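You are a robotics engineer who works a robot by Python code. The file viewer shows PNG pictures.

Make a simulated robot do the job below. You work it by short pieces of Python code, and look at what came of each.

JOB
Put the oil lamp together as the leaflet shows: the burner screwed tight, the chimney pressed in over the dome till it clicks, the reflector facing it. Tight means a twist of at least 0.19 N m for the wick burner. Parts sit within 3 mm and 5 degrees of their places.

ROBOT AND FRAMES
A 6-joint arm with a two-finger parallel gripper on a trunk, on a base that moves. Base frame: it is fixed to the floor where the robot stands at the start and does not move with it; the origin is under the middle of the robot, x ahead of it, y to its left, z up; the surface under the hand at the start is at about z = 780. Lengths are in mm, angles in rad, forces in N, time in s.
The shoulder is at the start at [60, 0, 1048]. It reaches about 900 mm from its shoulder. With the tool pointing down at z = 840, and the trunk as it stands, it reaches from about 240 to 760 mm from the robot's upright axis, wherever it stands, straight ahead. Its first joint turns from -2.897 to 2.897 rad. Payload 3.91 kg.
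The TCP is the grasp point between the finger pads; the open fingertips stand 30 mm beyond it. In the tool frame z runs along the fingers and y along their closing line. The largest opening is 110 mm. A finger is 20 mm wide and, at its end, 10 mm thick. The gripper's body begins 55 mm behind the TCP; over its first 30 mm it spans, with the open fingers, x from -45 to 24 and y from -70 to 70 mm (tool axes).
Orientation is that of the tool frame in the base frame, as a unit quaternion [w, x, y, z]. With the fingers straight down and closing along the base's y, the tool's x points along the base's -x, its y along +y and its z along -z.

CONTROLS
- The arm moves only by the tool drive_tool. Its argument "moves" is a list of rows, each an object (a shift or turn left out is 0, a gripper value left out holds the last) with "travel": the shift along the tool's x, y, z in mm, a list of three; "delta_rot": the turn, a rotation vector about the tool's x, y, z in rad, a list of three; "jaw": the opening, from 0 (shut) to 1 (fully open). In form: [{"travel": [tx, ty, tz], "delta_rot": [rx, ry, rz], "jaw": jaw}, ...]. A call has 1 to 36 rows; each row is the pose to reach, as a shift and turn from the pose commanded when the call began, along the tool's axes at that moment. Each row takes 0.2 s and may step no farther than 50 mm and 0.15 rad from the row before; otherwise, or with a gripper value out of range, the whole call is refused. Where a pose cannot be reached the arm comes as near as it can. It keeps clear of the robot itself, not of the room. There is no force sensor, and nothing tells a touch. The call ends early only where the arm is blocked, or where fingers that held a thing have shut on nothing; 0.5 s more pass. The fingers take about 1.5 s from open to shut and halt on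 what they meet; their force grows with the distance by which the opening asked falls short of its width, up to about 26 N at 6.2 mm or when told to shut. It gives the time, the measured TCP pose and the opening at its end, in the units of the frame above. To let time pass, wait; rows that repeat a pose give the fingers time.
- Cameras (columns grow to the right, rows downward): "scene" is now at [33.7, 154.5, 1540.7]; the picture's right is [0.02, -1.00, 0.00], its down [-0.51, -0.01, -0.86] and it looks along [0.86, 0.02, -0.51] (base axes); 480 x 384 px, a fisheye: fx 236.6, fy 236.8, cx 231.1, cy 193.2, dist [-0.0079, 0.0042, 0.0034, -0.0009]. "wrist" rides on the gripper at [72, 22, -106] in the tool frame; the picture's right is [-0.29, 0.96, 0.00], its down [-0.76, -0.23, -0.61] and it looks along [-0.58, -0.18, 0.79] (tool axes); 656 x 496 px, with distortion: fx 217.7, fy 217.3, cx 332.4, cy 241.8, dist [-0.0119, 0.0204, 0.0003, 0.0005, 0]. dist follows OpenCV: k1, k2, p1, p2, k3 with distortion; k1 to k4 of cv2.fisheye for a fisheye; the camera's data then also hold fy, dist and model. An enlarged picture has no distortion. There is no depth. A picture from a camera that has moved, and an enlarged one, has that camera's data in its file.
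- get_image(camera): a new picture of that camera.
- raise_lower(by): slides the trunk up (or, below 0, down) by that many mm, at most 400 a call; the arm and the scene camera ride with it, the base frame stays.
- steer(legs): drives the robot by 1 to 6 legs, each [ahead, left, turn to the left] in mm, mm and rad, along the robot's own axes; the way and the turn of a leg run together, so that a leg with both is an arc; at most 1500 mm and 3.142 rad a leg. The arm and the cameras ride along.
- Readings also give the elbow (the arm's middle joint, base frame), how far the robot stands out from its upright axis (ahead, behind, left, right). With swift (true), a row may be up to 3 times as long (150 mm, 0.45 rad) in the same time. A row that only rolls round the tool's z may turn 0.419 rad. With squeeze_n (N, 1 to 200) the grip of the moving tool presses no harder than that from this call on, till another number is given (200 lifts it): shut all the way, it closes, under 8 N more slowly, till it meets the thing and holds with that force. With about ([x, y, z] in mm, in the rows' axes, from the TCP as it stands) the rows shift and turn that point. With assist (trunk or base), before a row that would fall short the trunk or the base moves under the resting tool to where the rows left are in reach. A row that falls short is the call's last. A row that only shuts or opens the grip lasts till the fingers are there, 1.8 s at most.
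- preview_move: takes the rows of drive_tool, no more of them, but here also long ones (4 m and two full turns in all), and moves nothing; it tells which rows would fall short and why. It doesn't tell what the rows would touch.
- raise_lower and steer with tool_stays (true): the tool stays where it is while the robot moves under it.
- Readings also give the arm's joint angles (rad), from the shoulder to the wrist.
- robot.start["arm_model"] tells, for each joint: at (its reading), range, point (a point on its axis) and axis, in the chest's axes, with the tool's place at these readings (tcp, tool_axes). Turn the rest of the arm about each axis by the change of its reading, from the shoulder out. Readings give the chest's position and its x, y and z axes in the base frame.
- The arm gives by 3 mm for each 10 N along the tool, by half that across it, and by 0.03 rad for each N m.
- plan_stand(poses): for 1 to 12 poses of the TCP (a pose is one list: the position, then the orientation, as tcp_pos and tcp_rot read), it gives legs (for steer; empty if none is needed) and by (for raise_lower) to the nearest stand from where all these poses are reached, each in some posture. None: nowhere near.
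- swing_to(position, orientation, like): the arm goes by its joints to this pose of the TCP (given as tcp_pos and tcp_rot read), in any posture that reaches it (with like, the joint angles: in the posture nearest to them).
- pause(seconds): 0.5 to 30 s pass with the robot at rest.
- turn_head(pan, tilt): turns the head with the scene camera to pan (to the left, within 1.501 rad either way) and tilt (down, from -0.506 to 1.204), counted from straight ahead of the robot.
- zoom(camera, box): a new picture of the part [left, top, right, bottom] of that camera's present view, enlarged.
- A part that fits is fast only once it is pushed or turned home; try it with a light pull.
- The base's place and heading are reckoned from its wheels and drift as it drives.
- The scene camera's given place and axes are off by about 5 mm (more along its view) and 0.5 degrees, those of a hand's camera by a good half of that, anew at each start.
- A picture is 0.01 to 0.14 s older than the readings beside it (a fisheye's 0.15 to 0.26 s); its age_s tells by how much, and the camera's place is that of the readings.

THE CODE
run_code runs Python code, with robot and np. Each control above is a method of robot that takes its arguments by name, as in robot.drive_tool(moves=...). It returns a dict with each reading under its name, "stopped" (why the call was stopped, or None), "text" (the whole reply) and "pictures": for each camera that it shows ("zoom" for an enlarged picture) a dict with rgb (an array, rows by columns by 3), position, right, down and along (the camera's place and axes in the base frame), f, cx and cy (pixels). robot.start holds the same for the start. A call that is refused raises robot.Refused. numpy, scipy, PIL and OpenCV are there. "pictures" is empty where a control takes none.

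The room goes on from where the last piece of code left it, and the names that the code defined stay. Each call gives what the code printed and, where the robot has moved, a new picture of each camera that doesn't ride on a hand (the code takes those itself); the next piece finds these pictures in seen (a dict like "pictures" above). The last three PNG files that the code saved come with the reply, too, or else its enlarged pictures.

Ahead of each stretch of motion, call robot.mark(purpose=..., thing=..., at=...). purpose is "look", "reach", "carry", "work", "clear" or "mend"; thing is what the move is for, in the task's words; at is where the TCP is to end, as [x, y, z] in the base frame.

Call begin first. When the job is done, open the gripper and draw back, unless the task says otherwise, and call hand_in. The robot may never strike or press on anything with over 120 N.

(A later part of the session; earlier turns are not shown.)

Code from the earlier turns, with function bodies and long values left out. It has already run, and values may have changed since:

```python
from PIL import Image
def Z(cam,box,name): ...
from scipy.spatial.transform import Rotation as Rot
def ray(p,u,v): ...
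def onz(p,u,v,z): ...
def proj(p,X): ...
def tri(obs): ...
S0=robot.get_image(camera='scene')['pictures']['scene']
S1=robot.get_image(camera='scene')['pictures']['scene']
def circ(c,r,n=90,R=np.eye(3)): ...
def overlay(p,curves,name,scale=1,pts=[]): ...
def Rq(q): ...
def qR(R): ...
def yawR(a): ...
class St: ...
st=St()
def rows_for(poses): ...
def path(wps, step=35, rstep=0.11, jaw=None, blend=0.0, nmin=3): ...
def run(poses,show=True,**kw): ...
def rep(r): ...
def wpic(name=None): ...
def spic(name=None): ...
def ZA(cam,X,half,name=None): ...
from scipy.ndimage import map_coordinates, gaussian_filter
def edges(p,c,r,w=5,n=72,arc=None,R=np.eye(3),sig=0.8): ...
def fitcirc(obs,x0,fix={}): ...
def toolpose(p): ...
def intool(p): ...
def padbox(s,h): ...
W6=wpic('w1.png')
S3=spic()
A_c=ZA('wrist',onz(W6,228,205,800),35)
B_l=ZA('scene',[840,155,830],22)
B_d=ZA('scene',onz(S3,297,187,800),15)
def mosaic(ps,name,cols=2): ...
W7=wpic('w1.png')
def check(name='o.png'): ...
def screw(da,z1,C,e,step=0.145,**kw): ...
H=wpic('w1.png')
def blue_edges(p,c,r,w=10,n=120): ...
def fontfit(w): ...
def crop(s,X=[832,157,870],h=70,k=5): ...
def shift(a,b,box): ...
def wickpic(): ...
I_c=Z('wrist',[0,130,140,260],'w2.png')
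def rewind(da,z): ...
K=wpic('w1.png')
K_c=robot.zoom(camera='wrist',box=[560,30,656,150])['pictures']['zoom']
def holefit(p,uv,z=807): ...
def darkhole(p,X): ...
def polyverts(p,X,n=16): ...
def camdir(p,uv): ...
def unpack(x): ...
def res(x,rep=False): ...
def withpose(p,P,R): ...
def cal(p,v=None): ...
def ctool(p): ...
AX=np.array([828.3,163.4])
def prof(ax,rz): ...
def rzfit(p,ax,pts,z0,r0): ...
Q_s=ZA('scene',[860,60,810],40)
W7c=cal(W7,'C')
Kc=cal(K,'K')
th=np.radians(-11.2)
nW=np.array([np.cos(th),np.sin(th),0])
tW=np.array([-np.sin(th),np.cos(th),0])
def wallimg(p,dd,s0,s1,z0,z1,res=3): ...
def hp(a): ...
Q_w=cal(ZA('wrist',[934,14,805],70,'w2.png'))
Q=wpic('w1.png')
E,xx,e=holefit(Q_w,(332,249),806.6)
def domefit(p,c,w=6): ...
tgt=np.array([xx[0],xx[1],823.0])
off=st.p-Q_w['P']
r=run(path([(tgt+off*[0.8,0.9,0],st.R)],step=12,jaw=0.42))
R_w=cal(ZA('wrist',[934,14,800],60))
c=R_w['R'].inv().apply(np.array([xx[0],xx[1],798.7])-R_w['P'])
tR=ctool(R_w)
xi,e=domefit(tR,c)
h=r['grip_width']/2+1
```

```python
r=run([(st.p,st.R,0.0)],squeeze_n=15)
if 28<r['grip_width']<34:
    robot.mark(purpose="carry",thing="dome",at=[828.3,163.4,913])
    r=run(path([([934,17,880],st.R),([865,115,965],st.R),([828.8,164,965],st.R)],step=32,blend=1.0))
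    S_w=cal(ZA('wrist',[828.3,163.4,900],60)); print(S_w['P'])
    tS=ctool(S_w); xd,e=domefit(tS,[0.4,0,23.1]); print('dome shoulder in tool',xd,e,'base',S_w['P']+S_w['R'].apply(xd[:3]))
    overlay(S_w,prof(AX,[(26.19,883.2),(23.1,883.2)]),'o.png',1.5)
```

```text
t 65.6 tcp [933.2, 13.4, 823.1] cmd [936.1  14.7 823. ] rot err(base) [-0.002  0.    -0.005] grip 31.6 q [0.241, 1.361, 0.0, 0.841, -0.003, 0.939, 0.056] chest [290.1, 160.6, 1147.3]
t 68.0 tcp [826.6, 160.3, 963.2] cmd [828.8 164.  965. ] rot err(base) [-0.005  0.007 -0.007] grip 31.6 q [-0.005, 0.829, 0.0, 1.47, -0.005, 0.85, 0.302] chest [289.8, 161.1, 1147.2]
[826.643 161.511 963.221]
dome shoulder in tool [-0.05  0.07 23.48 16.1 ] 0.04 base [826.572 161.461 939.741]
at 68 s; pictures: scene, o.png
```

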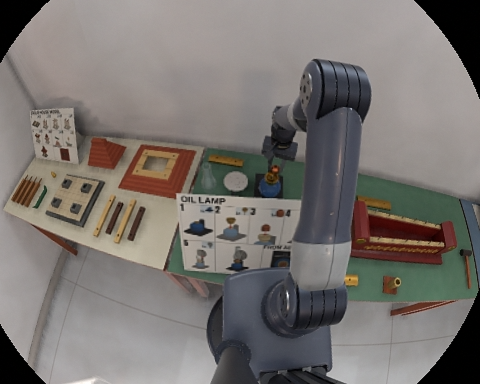

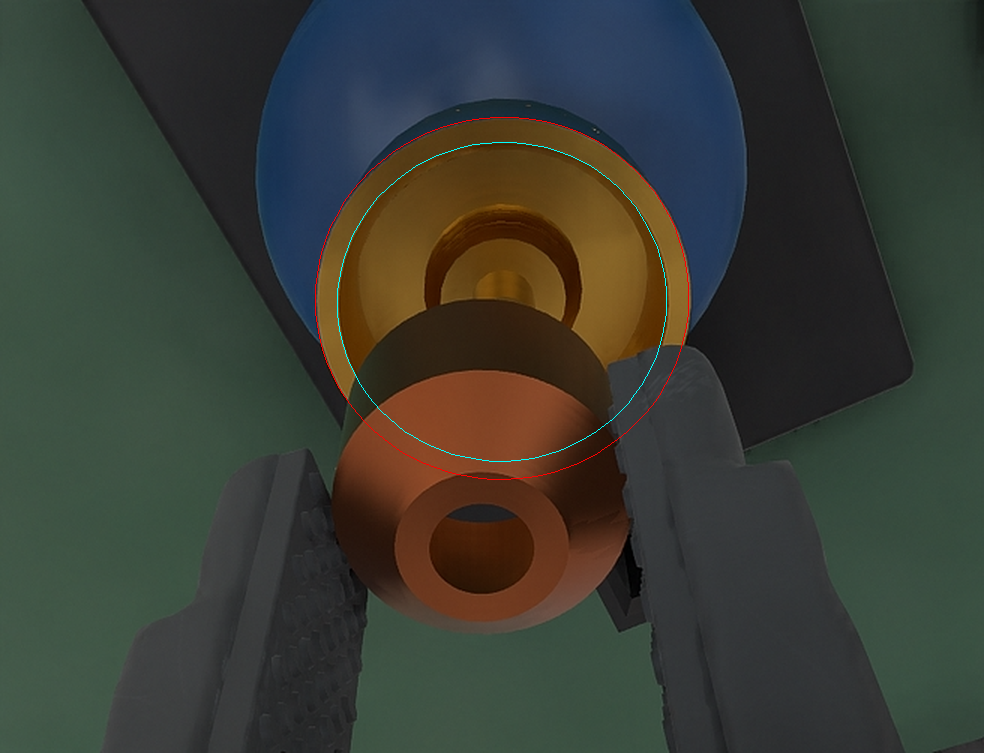

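```python
r=run(path([([830.4,166.0,945],st.R),([830.4,166.0,927],st.R)],step=14,blend=0.5))
def relcheck(name='o.png'):
    w=cal(ZA('wrist',[828.3,163.4,888],55)); t=ctool(w); print('P',w['P'])
    xd,e=domefit(t,[0,0,23.4]); 
    c=w['R'].inv().apply(np.r_[AX,883.2]-w['P']); arc=[(-65,70)]
    xi,e2=fitcirc([(t,edges(t,c,26.19,w=6,arc=arc))],list(c)+[26.19],{3:26.19,2:c[2]}); xj,e2=fitcirc([(t,edges(t,xi[:3],26.19,w=3,arc=arc))],xi,{3:26.19})
    print('dome',xd,e,'rim',xi,xj,e2,'rim-dome (base)',w['R'].apply(xi[:3]-xd[:3]),w['R'].apply(xj[:3]-xd[:3]))
    s=ZA('scene',[830,157,870],14); u,v=proj(s,[832,157,880])[0]
    mosaic([overlay(t,[circ(xj[:3],26.19)],None),Image.fromarray(s['rgb']).crop((int(u-100),int(v-100),int(u+100),int(v+100))).resize((600,600),Image.LANCZOS)],name)
    return w,s
T_w,T_s=relcheck()
```

```text
t 69.3 tcp [829.4, 164.8, 927.1] cmd [830.4 166.  927. ] rot err(base) [-0.005  0.007 -0.005] grip 31.6 q [-0.014, 0.909, 0.0, 1.459, -0.005, 0.778, 0.312] chest [290.0, 161.0, 1147.2]
P [829.224 165.206 926.652]
dome [-0.07  0.09 23.52 16.1 ] 0.03 rim [ 0.04 -1.95 43.46 26.19] [ 0.06 -1.93 43.39 26.19] 0.02 rim-dome (base) [ -0.831  -2.005 -19.927] [ -0.843  -1.98  -19.857]
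at 69 s; pictures: scene, o.png
```

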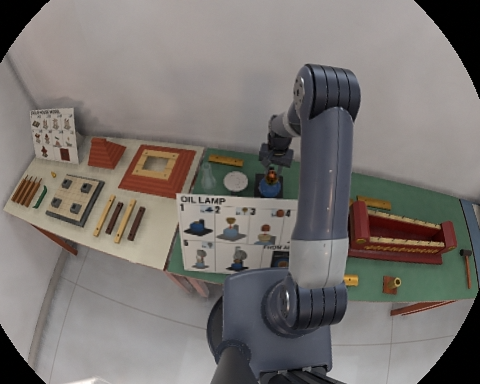

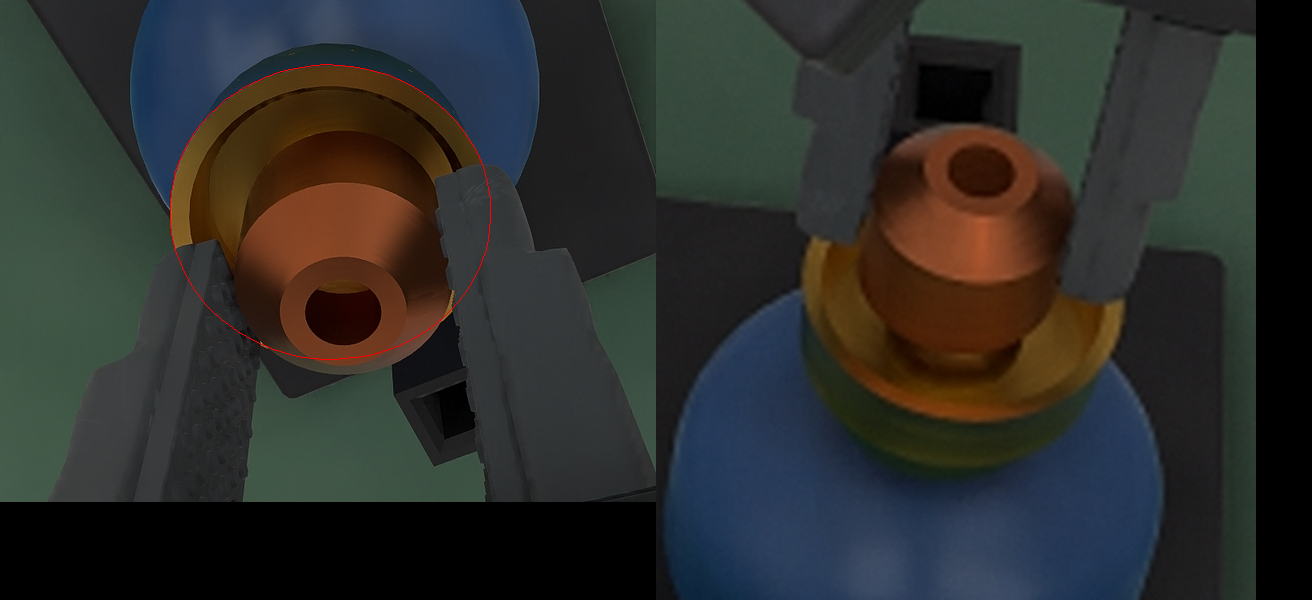

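```python
r=run(path([([829.7,164.7,923],st.R),([829.7,164.7,912.6],st.R)],step=4))
T_w,T_s=relcheck()
```

```text
t 70.5 tcp [828.0, 163.8, 914.6] cmd [829.7 164.7 912.6] rot err(base) [-0.005  0.007 -0.005] grip 31.6 q [-0.012, 0.935, 0.0, 1.459, -0.005, 0.752, 0.309] chest [289.6, 161.0, 1147.4]
P [828.315 164.214 914.282]
dome [ 0.08  0.14 23.21 16.1 ] 0.03 rim [ 0.05 -0.89 31.08 26.19] [-0.   -0.92 31.25 26.19] 0.03 rim-dome (base) [-0.314 -1.028 -7.864] [-0.276 -1.073 -8.034]
at 71 s; pictures: scene, o.png
```

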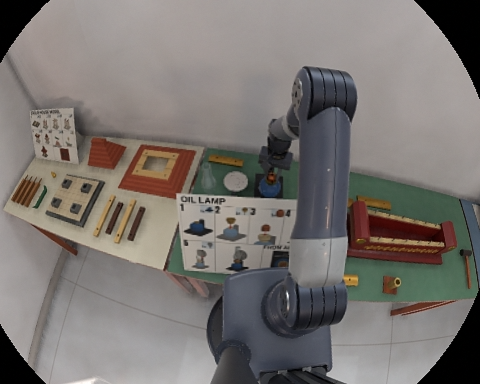

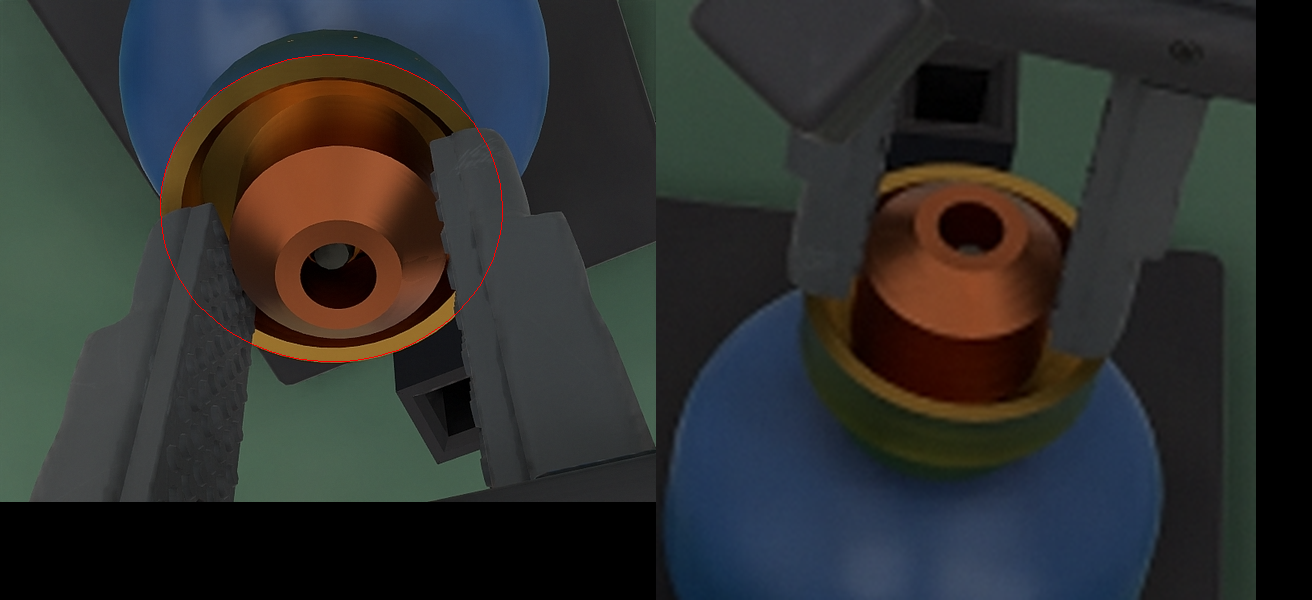

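```python
Ac=cal(A_c,'A'); Kc_=cal(K_c,'K'); Ic=cal(I_c,'I')
top=[(826-656,850-502),(870-656,811-502),(953-656,880-502),(910-656,916-502),(925-656,830-502),(850-656,895-502)]
for z in (938,942,946): print(fitcirc([(Ac,top)],[841,401,z,17],{2:z}))
print('foot',fitcirc([(Kc_,[(1057-656,668-502),(975-656,790-502),(1000-656,857-502),(1005-656,722-502)]),(Ic,[(960-656,590-502),(1035-656,607-502),(1111-656,690-502),(1100-656,735-502)])],[841,401,779.6,22],{2:779.6}))
robot.mark(purpose="clear",thing="dome",at=[828.3,163.4,950])
r=run([([829.5,163.8,913.6],st.R,None),([829.5,163.8,913.6],st.R,0.4)],squeeze_n=200,show=False)
robot.mark(purpose="reach",thing="chimney",at=[839,403,928])
r=run(path([([829.5,164,975],st.R),([836,300,1015],st.R),([840.5,403.5,1005],st.R)],step=35,blend=1.0,jaw=0.58))
U=wpic('w1.png'); U_w=cal(ZA('wrist',[839,403,920],60,'w2.png')); print(U_w['P'])
U_s=ZA('scene',[835,290,860],48,'s1.png')
```

```text
(array([838.42, 407.65, 938.  ,  16.  ]), 0.24)
(array([838.72, 404.14, 942.  ,  15.82]), 0.23)
(array([839.03, 400.63, 946.  ,  15.63]), 0.23)
foot (array([838.38, 406.15, 779.6 ,  20.58]), 0.26)
t 74.1 tcp [840.3, 403.1, 1001.4] cmd [ 840.5  403.5 1005. ] rot err(base) [-0.007  0.007 -0.005] grip 63.7 q [-0.461, 0.908, 0.0, 1.159, -0.002, 1.084, 0.756] chest [288.6, 162.2, 1146.6]
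[ 840.683  402.883 1001.878]
at 74 s; pictures: scene, w1.png, w2.png, s1.png
```

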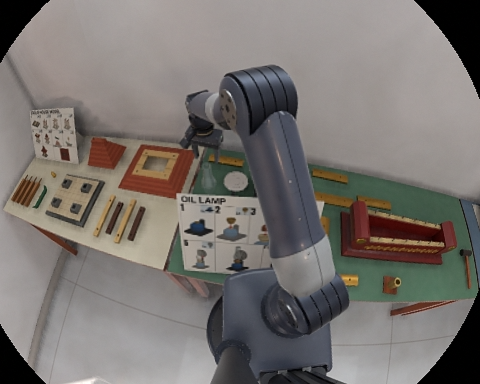

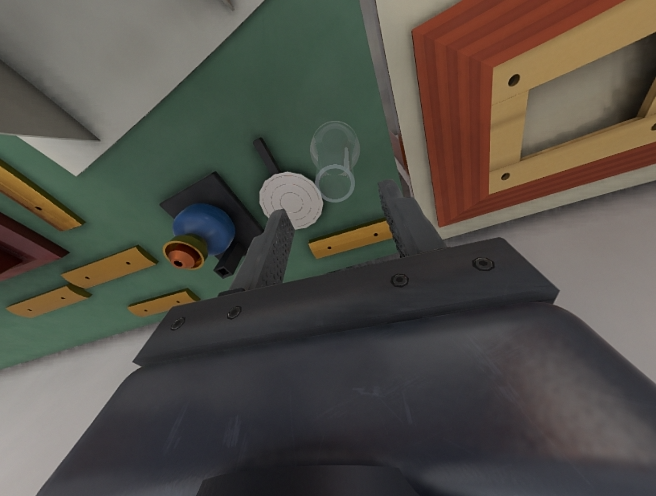

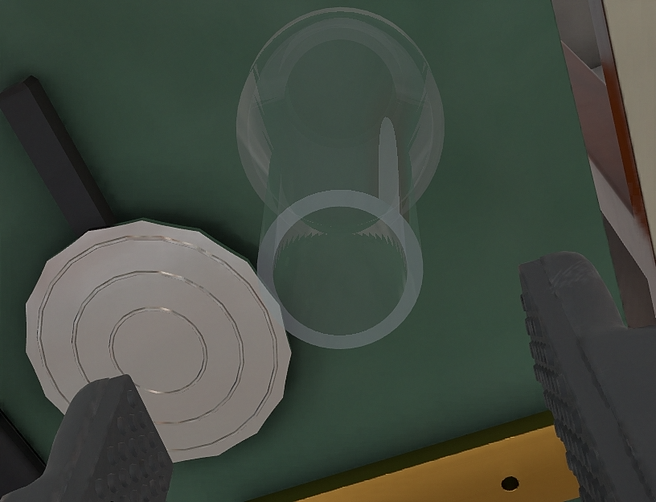

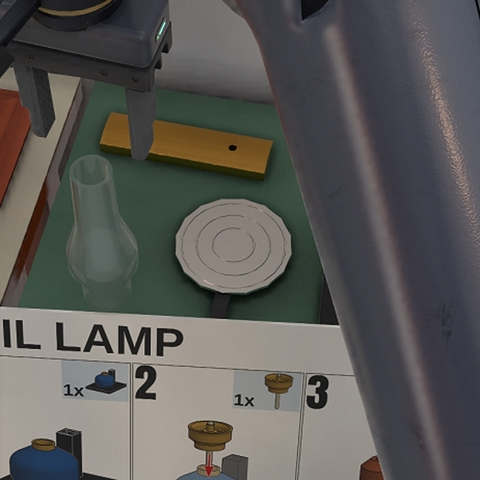

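```python
tp=[(257,268),(341,190),(423,268),(341,348)]
xi,_=fitcirc([(U_w,tp)],[839,405,940,16],{2:940}); EU=edges(U_w,xi[:3],xi[3],w=3)
for z in (938,940,942): print(fitcirc([(U_w,EU)],xi,{2:z}))
CH=np.array([838.5,405.8])
print('bulge',rzfit(U_w,CH,[(237,130),(444,125),(341,234),(262,200),(418,200)],850,30),rzfit(U_w,CH,[(341,8),(270,40),(412,40)],830,30))
pr=[(16,939.6),(17,885),(30,845),(30,830),(21,800),(21,779.6)]
def enh(p,k=2.2):
    q=dict(p); q['rgb']=np.clip((p['rgb'].astype(float)-25)*k,0,255).astype(np.uint8); return q
mosaic([overlay(enh(U_w),prof(CH,pr),None),overlay(enh(Ac),prof(CH,pr),None),overlay(enh(Ic),prof(CH,pr),None),overlay(enh(Kc_),prof(CH,pr),None)],'o.png')
```

```text
(array([838.51, 405.25, 938.  ,  16.17]), 0.03)
(array([837.83, 405.71, 940.  ,  15.98]), 0.03)
(array([837.14, 406.17, 942.  ,  15.79]), 0.03)
bulge (np.float64(29.56), np.float64(837.25), 0.18) (np.float64(29.11), np.float64(824.54), 0.25)
at 74 s; pictures: o.png
```

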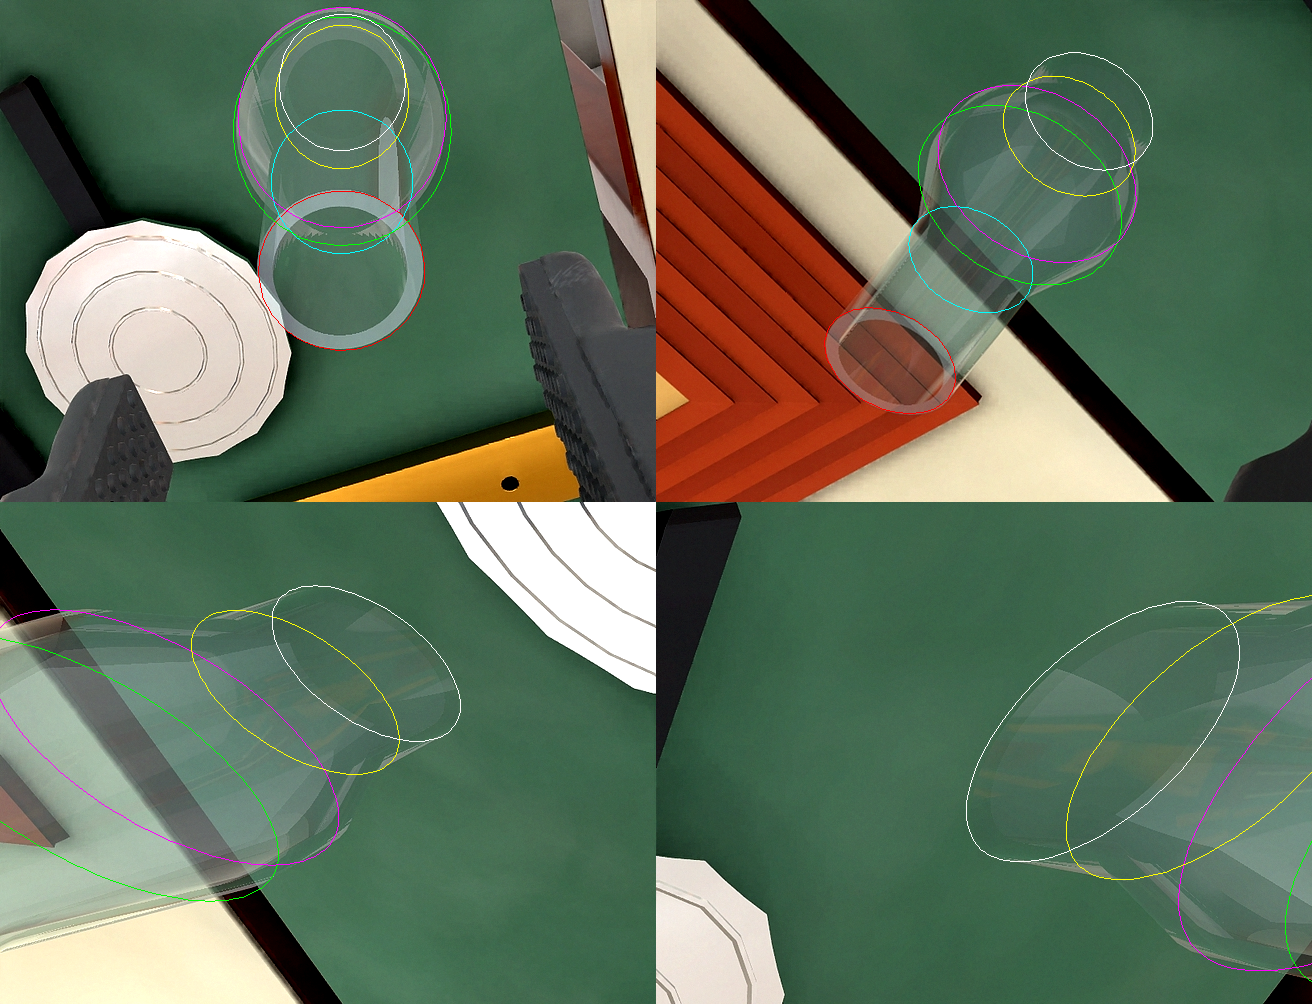

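```python
st.R=Rot.from_rotvec([-0.0045,0.0055,-0.004])*st.R; st.p=U_w['P'].copy()
RY=yawR(st.yaw)
robot.mark(purpose="reach",thing="chimney",at=[838.1,405.7,922])
r=run(path([([838.3,405.7,972],RY),([838.3,405.7,922],RY)],step=22,blend=0.5,jaw=0.48))
V_w=cal(ZA('wrist',[838,405.7,890],85)); print(V_w['P'])
tV=ctool(V_w); c=V_w['R'].inv().apply(np.array([838.1,405.7,939.6])-V_w['P']); print(c)
def topfit(t,c,w=6):
    arc=[(-100,110)]
    xi,e=fitcirc([(t,edges(t,c,16,w=w,arc=arc))],list(c)+[16],{3:16})
    return fitcirc([(t,edges(t,xi[:3],16,w=2.5,arc=arc))],xi,{3:16})
xt,e=topfit(tV,c); print(xt,e)
overlay(enh(tV,1.8),[circ(xt[:3],16)],'o.png',1.5)
```

```text
t 75.7 tcp [838.8, 405.9, 923.7] cmd [838.3 405.7 922. ] rot err(base) [0.    0.    0.003] grip 52.7 q [-0.466, 1.038, 0.0, 1.183, 0.002, 0.918, 0.75] chest [288.7, 162.2, 1146.6]
[839.103 406.197 924.078]
[  0.809  -0.751 -15.523]
[  0.81  -0.31 -16.58  16.  ] 0.03
at 76 s; pictures: scene, o.png
```

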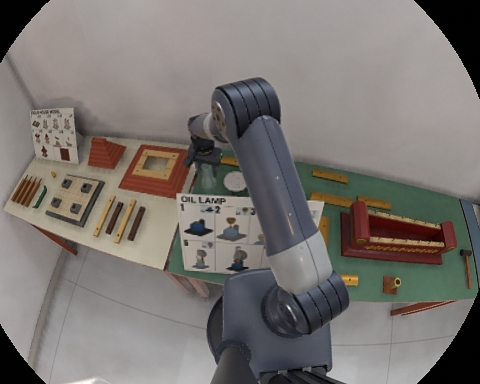

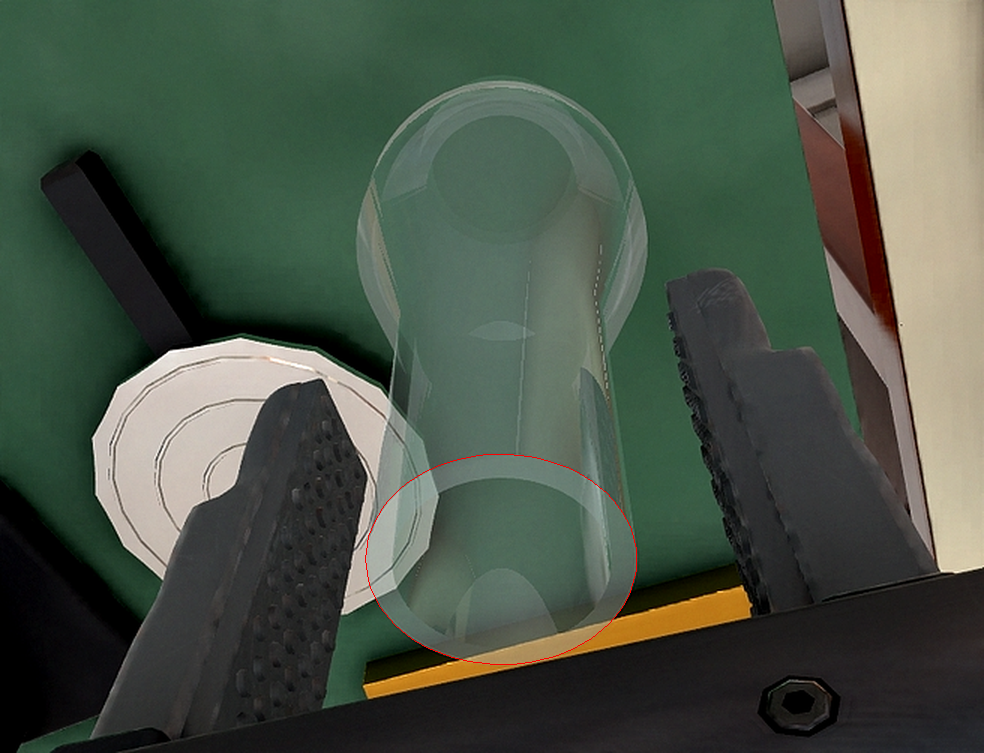

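```python
def chpic(): return robot.zoom(camera='wrist',box=[270,130,400,300])['pictures']['zoom']
c0=chpic(); c0c=cal(c0)
r=run([(st.p,st.R,0.0)],squeeze_n=18)
c1=chpic()
if 28<r['grip_width']<37:
    robot.mark(purpose="carry",thing="chimney",at=[828.3,163.4,1020])
    r=run(path([([838,404,990],RY),([832,270,1078],RY),([828.3,163.6,1066],RY)],step=32,blend=1.0))
    c2=chpic(); c2c=cal(c2); print(c2c['P'])
    print(topfit(ctool(c2),xt[:3]))
    mosaic([enh(c0,1.8),enh(c2,1.8)],'o.png')
    X_s=ZA('scene',[830,157,940],14); Image.fromarray(enh(X_s,1.8)['rgb']).resize((960,960),Image.LANCZOS).save('s1.png')
```

```text
t 76.9 tcp [838.5, 405.8, 923.6] cmd [838.3 405.7 922. ] rot err(base) [-0.002 -0.002  0.001] grip 33.2 q [-0.468, 1.038, 0.0, 1.185, -0.002, 0.916, 0.754] chest [288.7, 162.3, 1146.7]
t 79.7 tcp [826.1, 161.7, 1068.4] cmd [ 828.3  163.6 1066. ] rot err(base) [-0.002 -0.002  0.001] grip 33.2 q [-0.007, 0.644, 0.0, 1.407, -0.002, 1.089, 0.293] chest [287.8, 161.7, 1145.2]
[ 826.872  161.92  1068.339]
(array([  0.95,   0.33, -17.3 ,  16.  ]), 0.06)
at 80 s; pictures: scene, o.png, s1.png
```

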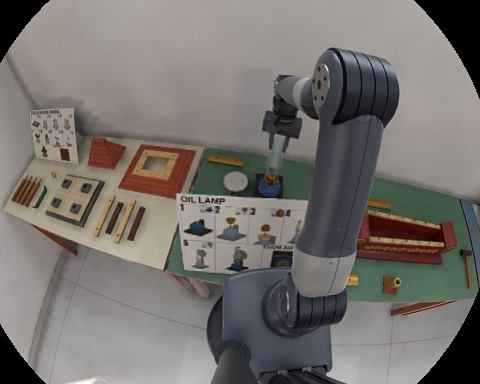

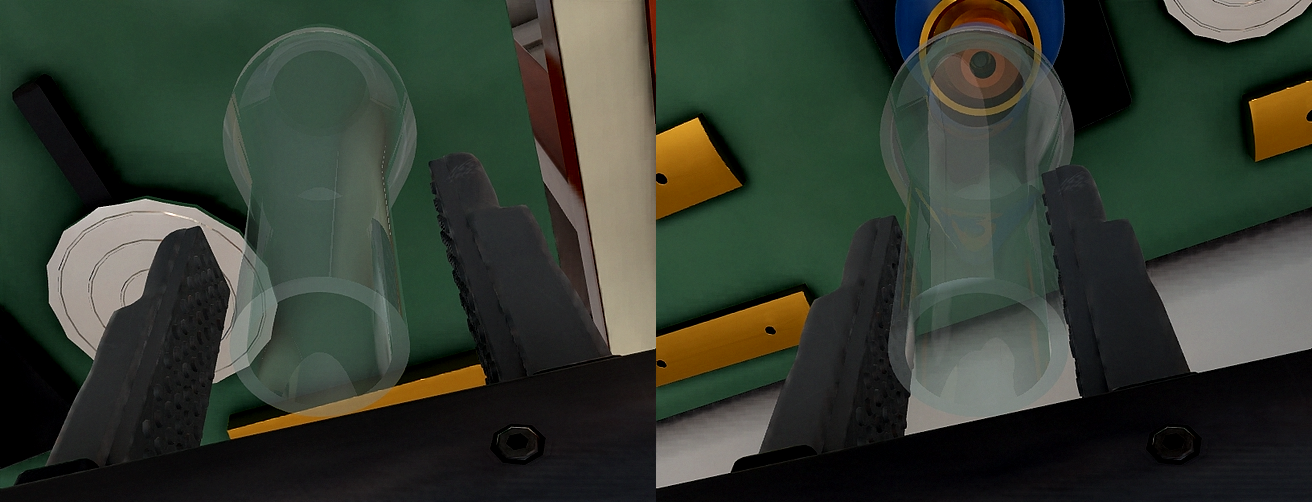

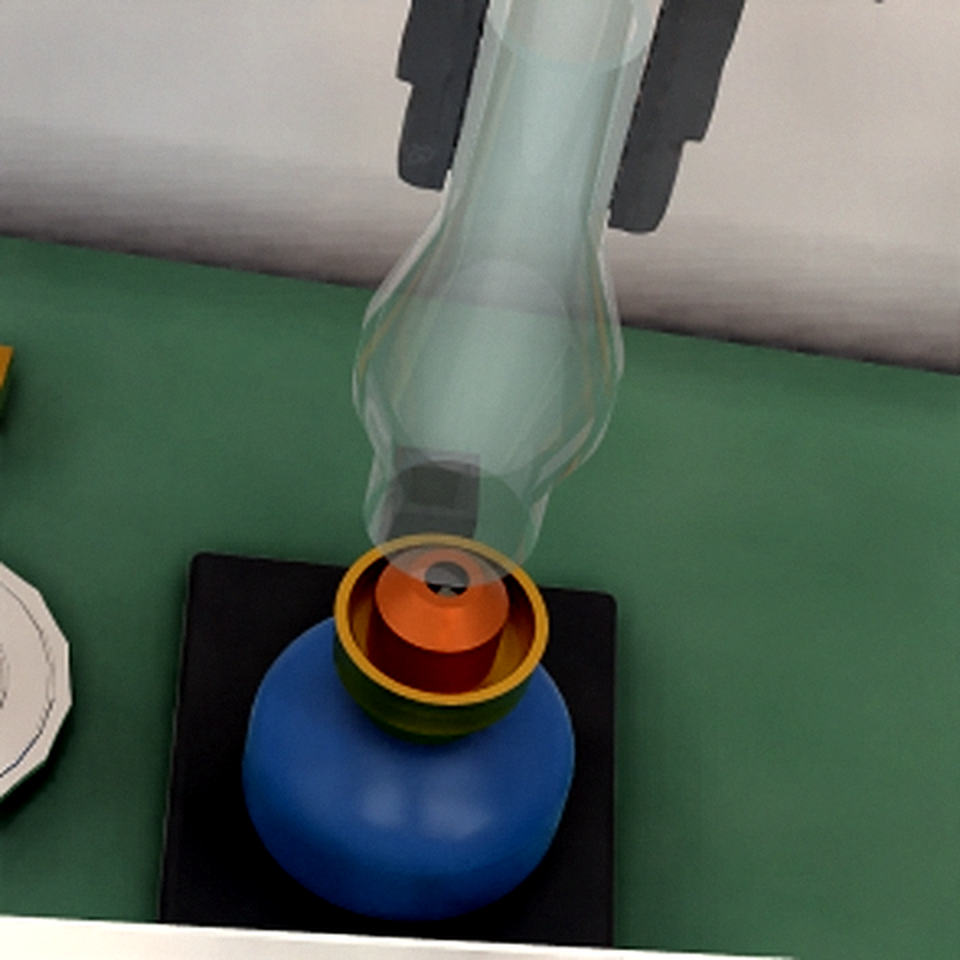

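```python
r=run(path([([829.7,164.0,1050],RY),([829.7,164.0,1028.5],RY)],step=12,blend=0.5))
def chcheck():
    w=cal(chpic()); t=ctool(w); xt_,e=topfit(t,st.top); print('P',w['P'],'top in tool',xt_,e)
    z=cal(robot.zoom(camera='wrist',box=[300,125,370,200])['pictures']['zoom']); tz=ctool(z)
    c=w['R'].inv().apply(np.r_[AX,883.2]-w['P'])
    xi,e2=fitcirc([(tz,edges(tz,c,26.19,w=5))],list(c)+[26.19],{3:26.19,2:c[2]}); xi,e2=fitcirc([(tz,edges(tz,xi[:3],26.19,w=3))],xi,{3:26.19,2:c[2]})
    print('rim in tool pred',c,'fit',xi,e2)
    s=ZA('scene',[830,157,900],14); u,v=proj(s,[832,157,900])[0]
    mosaic([overlay(enh(tz,1.8),[circ(xi[:3],26.19),circ([0.85,0.2,143.5],21.5)],None),Image.fromarray(enh(s,1.8)['rgb']).crop((int(u-100),int(v-100),int(u+100),int(v+100))).resize((700,700),Image.LANCZOS)],'o.png')
    return w,z,s
st.top=[0.95,0.33,-17.3]
Y_w,Y_z,Y_s=chcheck()
```

```text
t 81.1 tcp [830.7, 163.4, 1029.5] cmd [ 829.7  164.  1028.5] rot err(base) [-0.002 -0.002  0.001] grip 33.2 q [-0.01, 0.71, 0.0, 1.431, -0.002, 0.998, 0.297] chest [287.9, 161.7, 1145.2]
P [ 830.545  163.63  1029.898] top in tool [  0.89   0.31 -17.25  16.  ] 0.05
rim in tool pred [  2.632  -0.677 146.69 ] fit [  1.99  -1.14 146.69  26.19] 0.04
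at 81 s; pictures: scene, o.png
```

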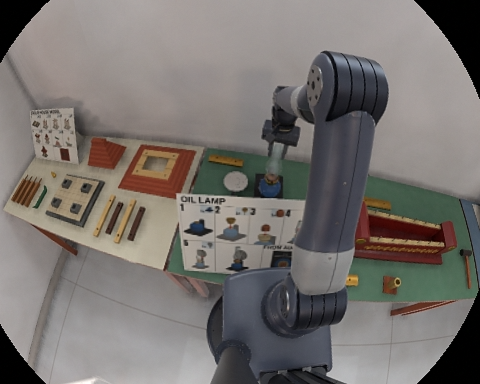

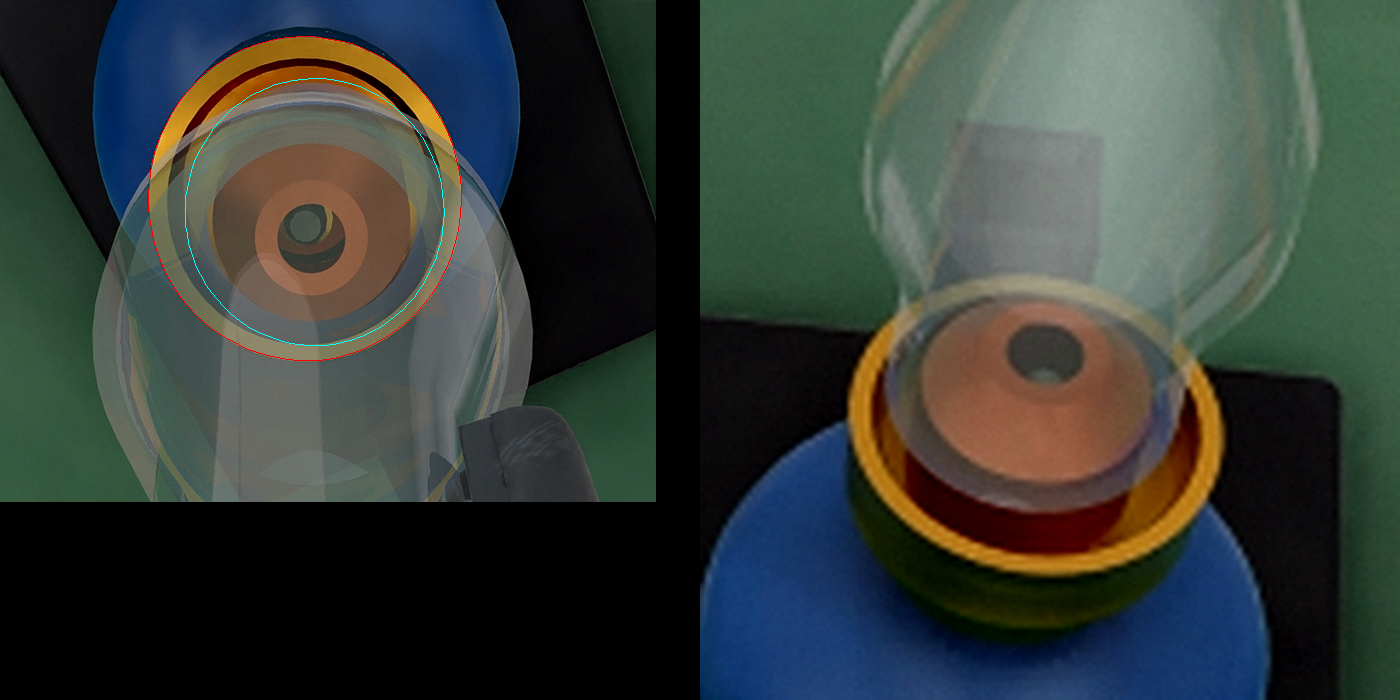

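```python
robot.mark(purpose="work",thing="chimney",at=[829,163,1015.5])
r=run(path([([828.2,163.1,1025.5],RY),([828.2,163.1,1013],RY)],step=4))
Z_w,Z_z,Z_s=chcheck()
```

```text
t 82.5 tcp [827.0, 163.0, 1015.4] cmd [ 828.2  163.1 1013. ] rot err(base) [-0.002 -0.002  0.001] grip 33.2 q [-0.009, 0.731, 0.0, 1.447, -0.002, 0.962, 0.295] chest [287.8, 161.8, 1145.3]
P [ 827.407  163.653 1015.577] top in tool [  0.75   0.19 -16.93  16.  ] 0.04
rim in tool pred [ -0.451   0.115 132.379] fit [  0.94   0.05 132.38  26.19] 0.03
at 83 s; pictures: scene, o.png
```

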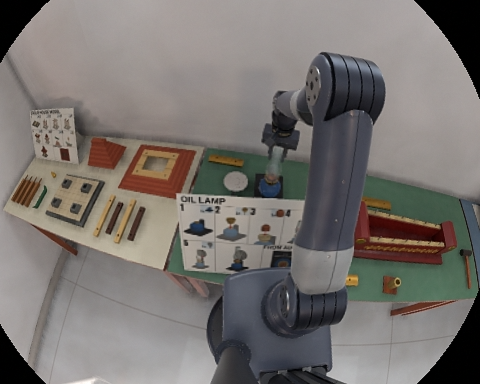

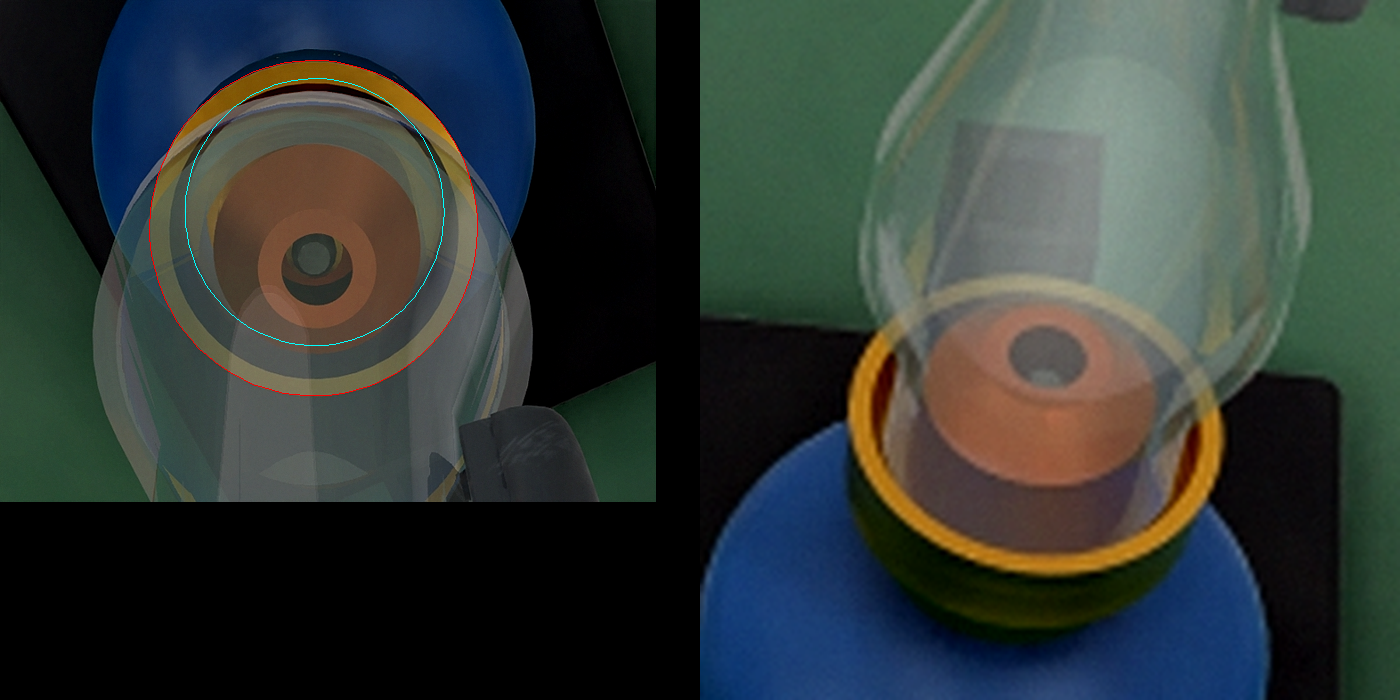

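```python
robot.mark(purpose="work",thing="chimney",at=[828.4,163.1,1014])
r=run(path([([828.4,163.1,1007.5],RY)],step=2))
Z2_w,Z2_z,Z2_s=chcheck()
def rimfree(z):
    tz=ctool(z); c=z['R'].inv().apply(np.r_[AX,883.2]-z['P']); xi=np.r_[0.9,0.1,c[2],26.19]
    for w in (5,3): xi,e=fitcirc([(tz,edges(tz,xi[:3],26.19,w=w,n=180))],xi,{3:26.19})
    return xi,e
print(rimfree(Z_z),rimfree(Z2_z))
```

```text
t 83.6 tcp [828.7, 163.9, 1015.6] cmd [ 828.4  163.1 1007.5] rot err(base) [-0.001 -0.006  0.003] grip 33.2 q [-0.009, 0.733, 0.0, 1.449, -0.002, 0.955, 0.297] chest [287.3, 161.9, 1146.3]
P [ 828.355  163.844 1015.839] top in tool [  0.77   0.26 -17.22  16.  ] 0.03
rim in tool pred [  1.021  -0.465 132.635] fit [  1.25  -0.21 132.64  26.19] 0.11
(array([  0.93,   0.04, 132.49,  26.19]), 0.01) (array([  1.55,  -0.12, 131.62,  26.19]), 0.03)
at 84 s; pictures: scene, o.png
```

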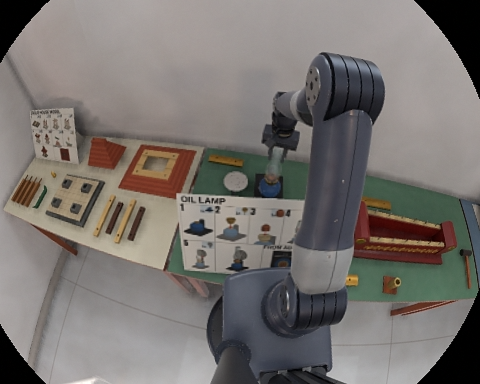

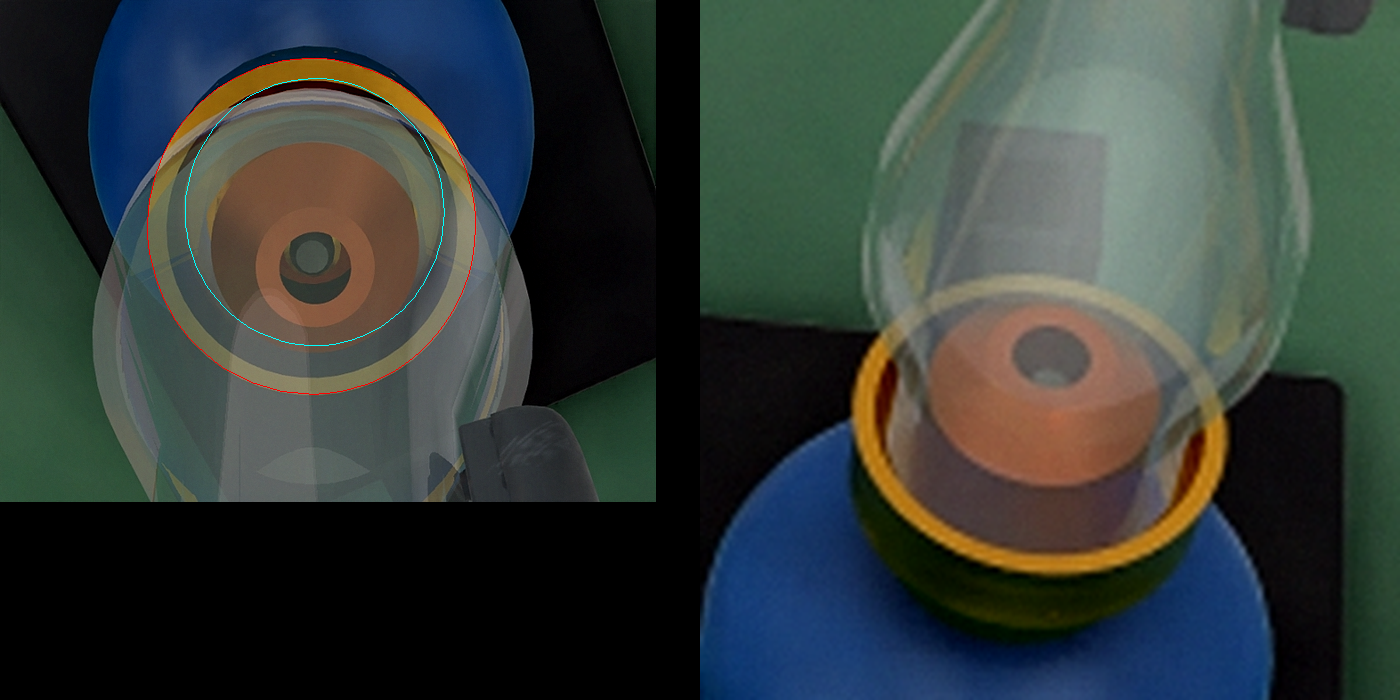

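```python
robot.mark(purpose="work",thing="chimney",at=[828.4,163.1,1016])
r=run(path([([828.4,163.1,1016.3],RY)],step=3))
Z3_w,Z3_z,Z3_s=chcheck(); print(rimfree(Z3_z))
```

```text
t 84.7 tcp [828.7, 163.9, 1015.7] cmd [ 828.4  163.1 1016.3] rot err(base) [-0.003 -0.004  0.001] grip 33.2 q [-0.01, 0.73, 0.0, 1.45, -0.002, 0.956, 0.298] chest [288.3, 161.7, 1146.6]
P [ 827.993  164.255 1015.077] top in tool [  0.78   0.18 -17.04  16.  ] 0.05
rim in tool pred [  0.136  -0.578 131.879] fit [  1.2   -0.11 131.88  26.19] 0.04
(array([  1.3 ,  -0.08, 131.52,  26.19]), 0.0)
at 85 s; pictures: scene, o.png
```

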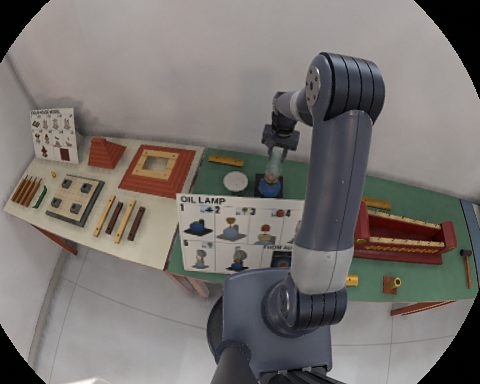

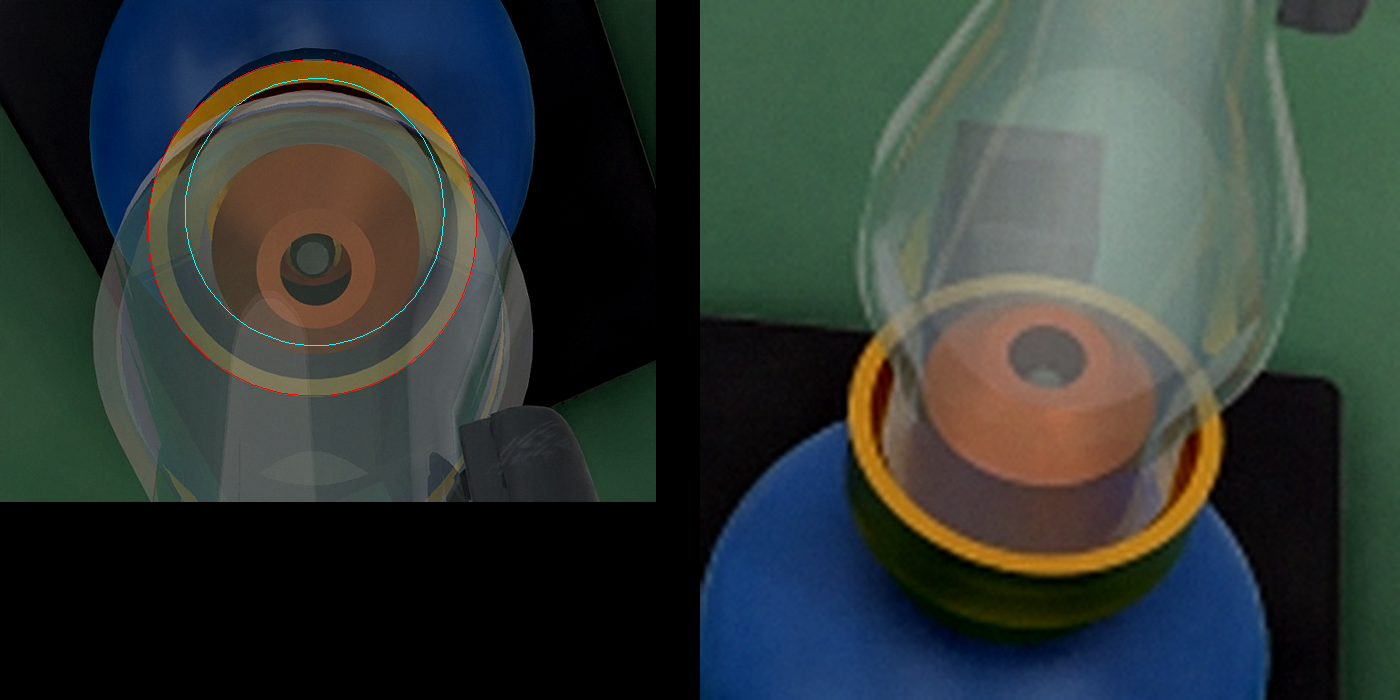

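```python
r=run(path([([828.4,163.1,1018.0],RY)],step=3,nmin=2))
Z4_w,Z4_z,Z4_s=chcheck(); print(rimfree(Z4_z))
Z4=cal(wpic('w1.png'))
```

```text
t 85.4 tcp [827.5, 163.5, 1019.1] cmd [ 828.4  163.1 1018. ] rot err(base) [-0.004  0.001  0.003] grip 33.2 q [-0.01, 0.724, 0.0, 1.445, -0.002, 0.972, 0.298] chest [288.3, 162.1, 1147.1]
P [ 827.417  163.929 1019.053] top in tool [  1.32   0.24 -17.21  16.  ] 0.12
rim in tool pred [ -0.768   0.025 135.854] fit [  0.03  -0.69 135.85  26.19] 0.01
(array([  0.03,  -0.69, 135.87,  26.19]), 0.03)
at 85 s; pictures: scene, o.png, w1.png
```

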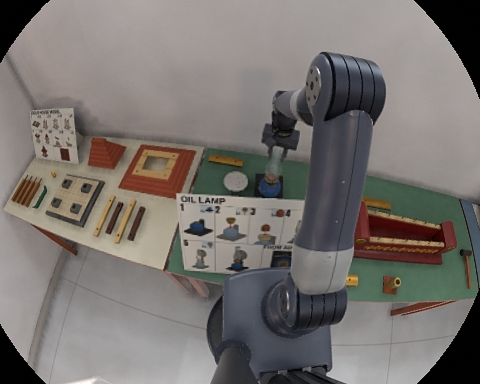

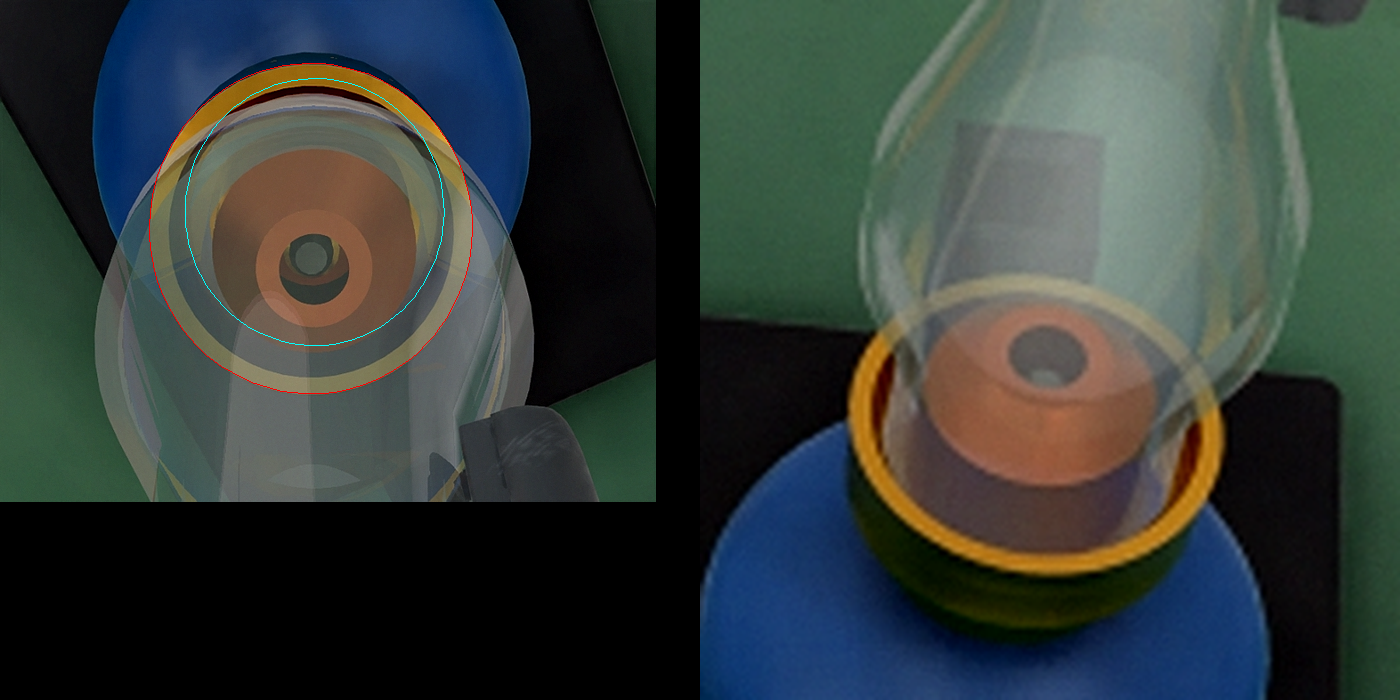

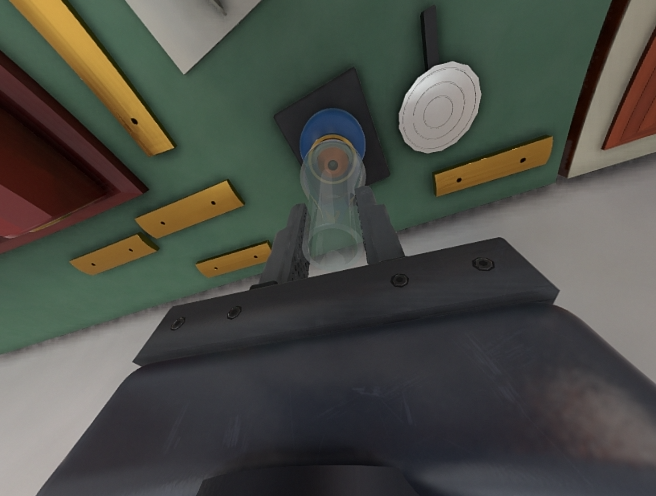

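```python
robot.mark(purpose="mend",thing="chimney",at=[828.6,163,1035])
r=run(path([([828.6,162.9,1035],RY)],step=8))
Z5_w,Z5_z,Z5_s=chcheck(); print(rimfree(Z5_z))
mosaic([enh(c2,1.8),enh(Z5_w,1.8)],'k.png')
```

```text
t 86.7 tcp [827.2, 162.3, 1038.0] cmd [ 828.6  162.9 1035. ] rot err(base) [-0.004  0.001  0.003] grip 33.2 q [-0.009, 0.693, 0.0, 1.435, -0.002, 1.012, 0.295] chest [288.2, 162.0, 1147.0]
P [ 827.062  162.276 1037.44 ] top in tool [  1.6    0.38 -17.6   16.  ] 0.08
rim in tool pred [ -0.573   1.913 154.236] fit [ -0.24   0.54 154.24  26.19] 0.06
(array([ -0.07,   0.46, 153.76,  26.19]), 0.02)
at 87 s; pictures: scene, o.png, k.png
```

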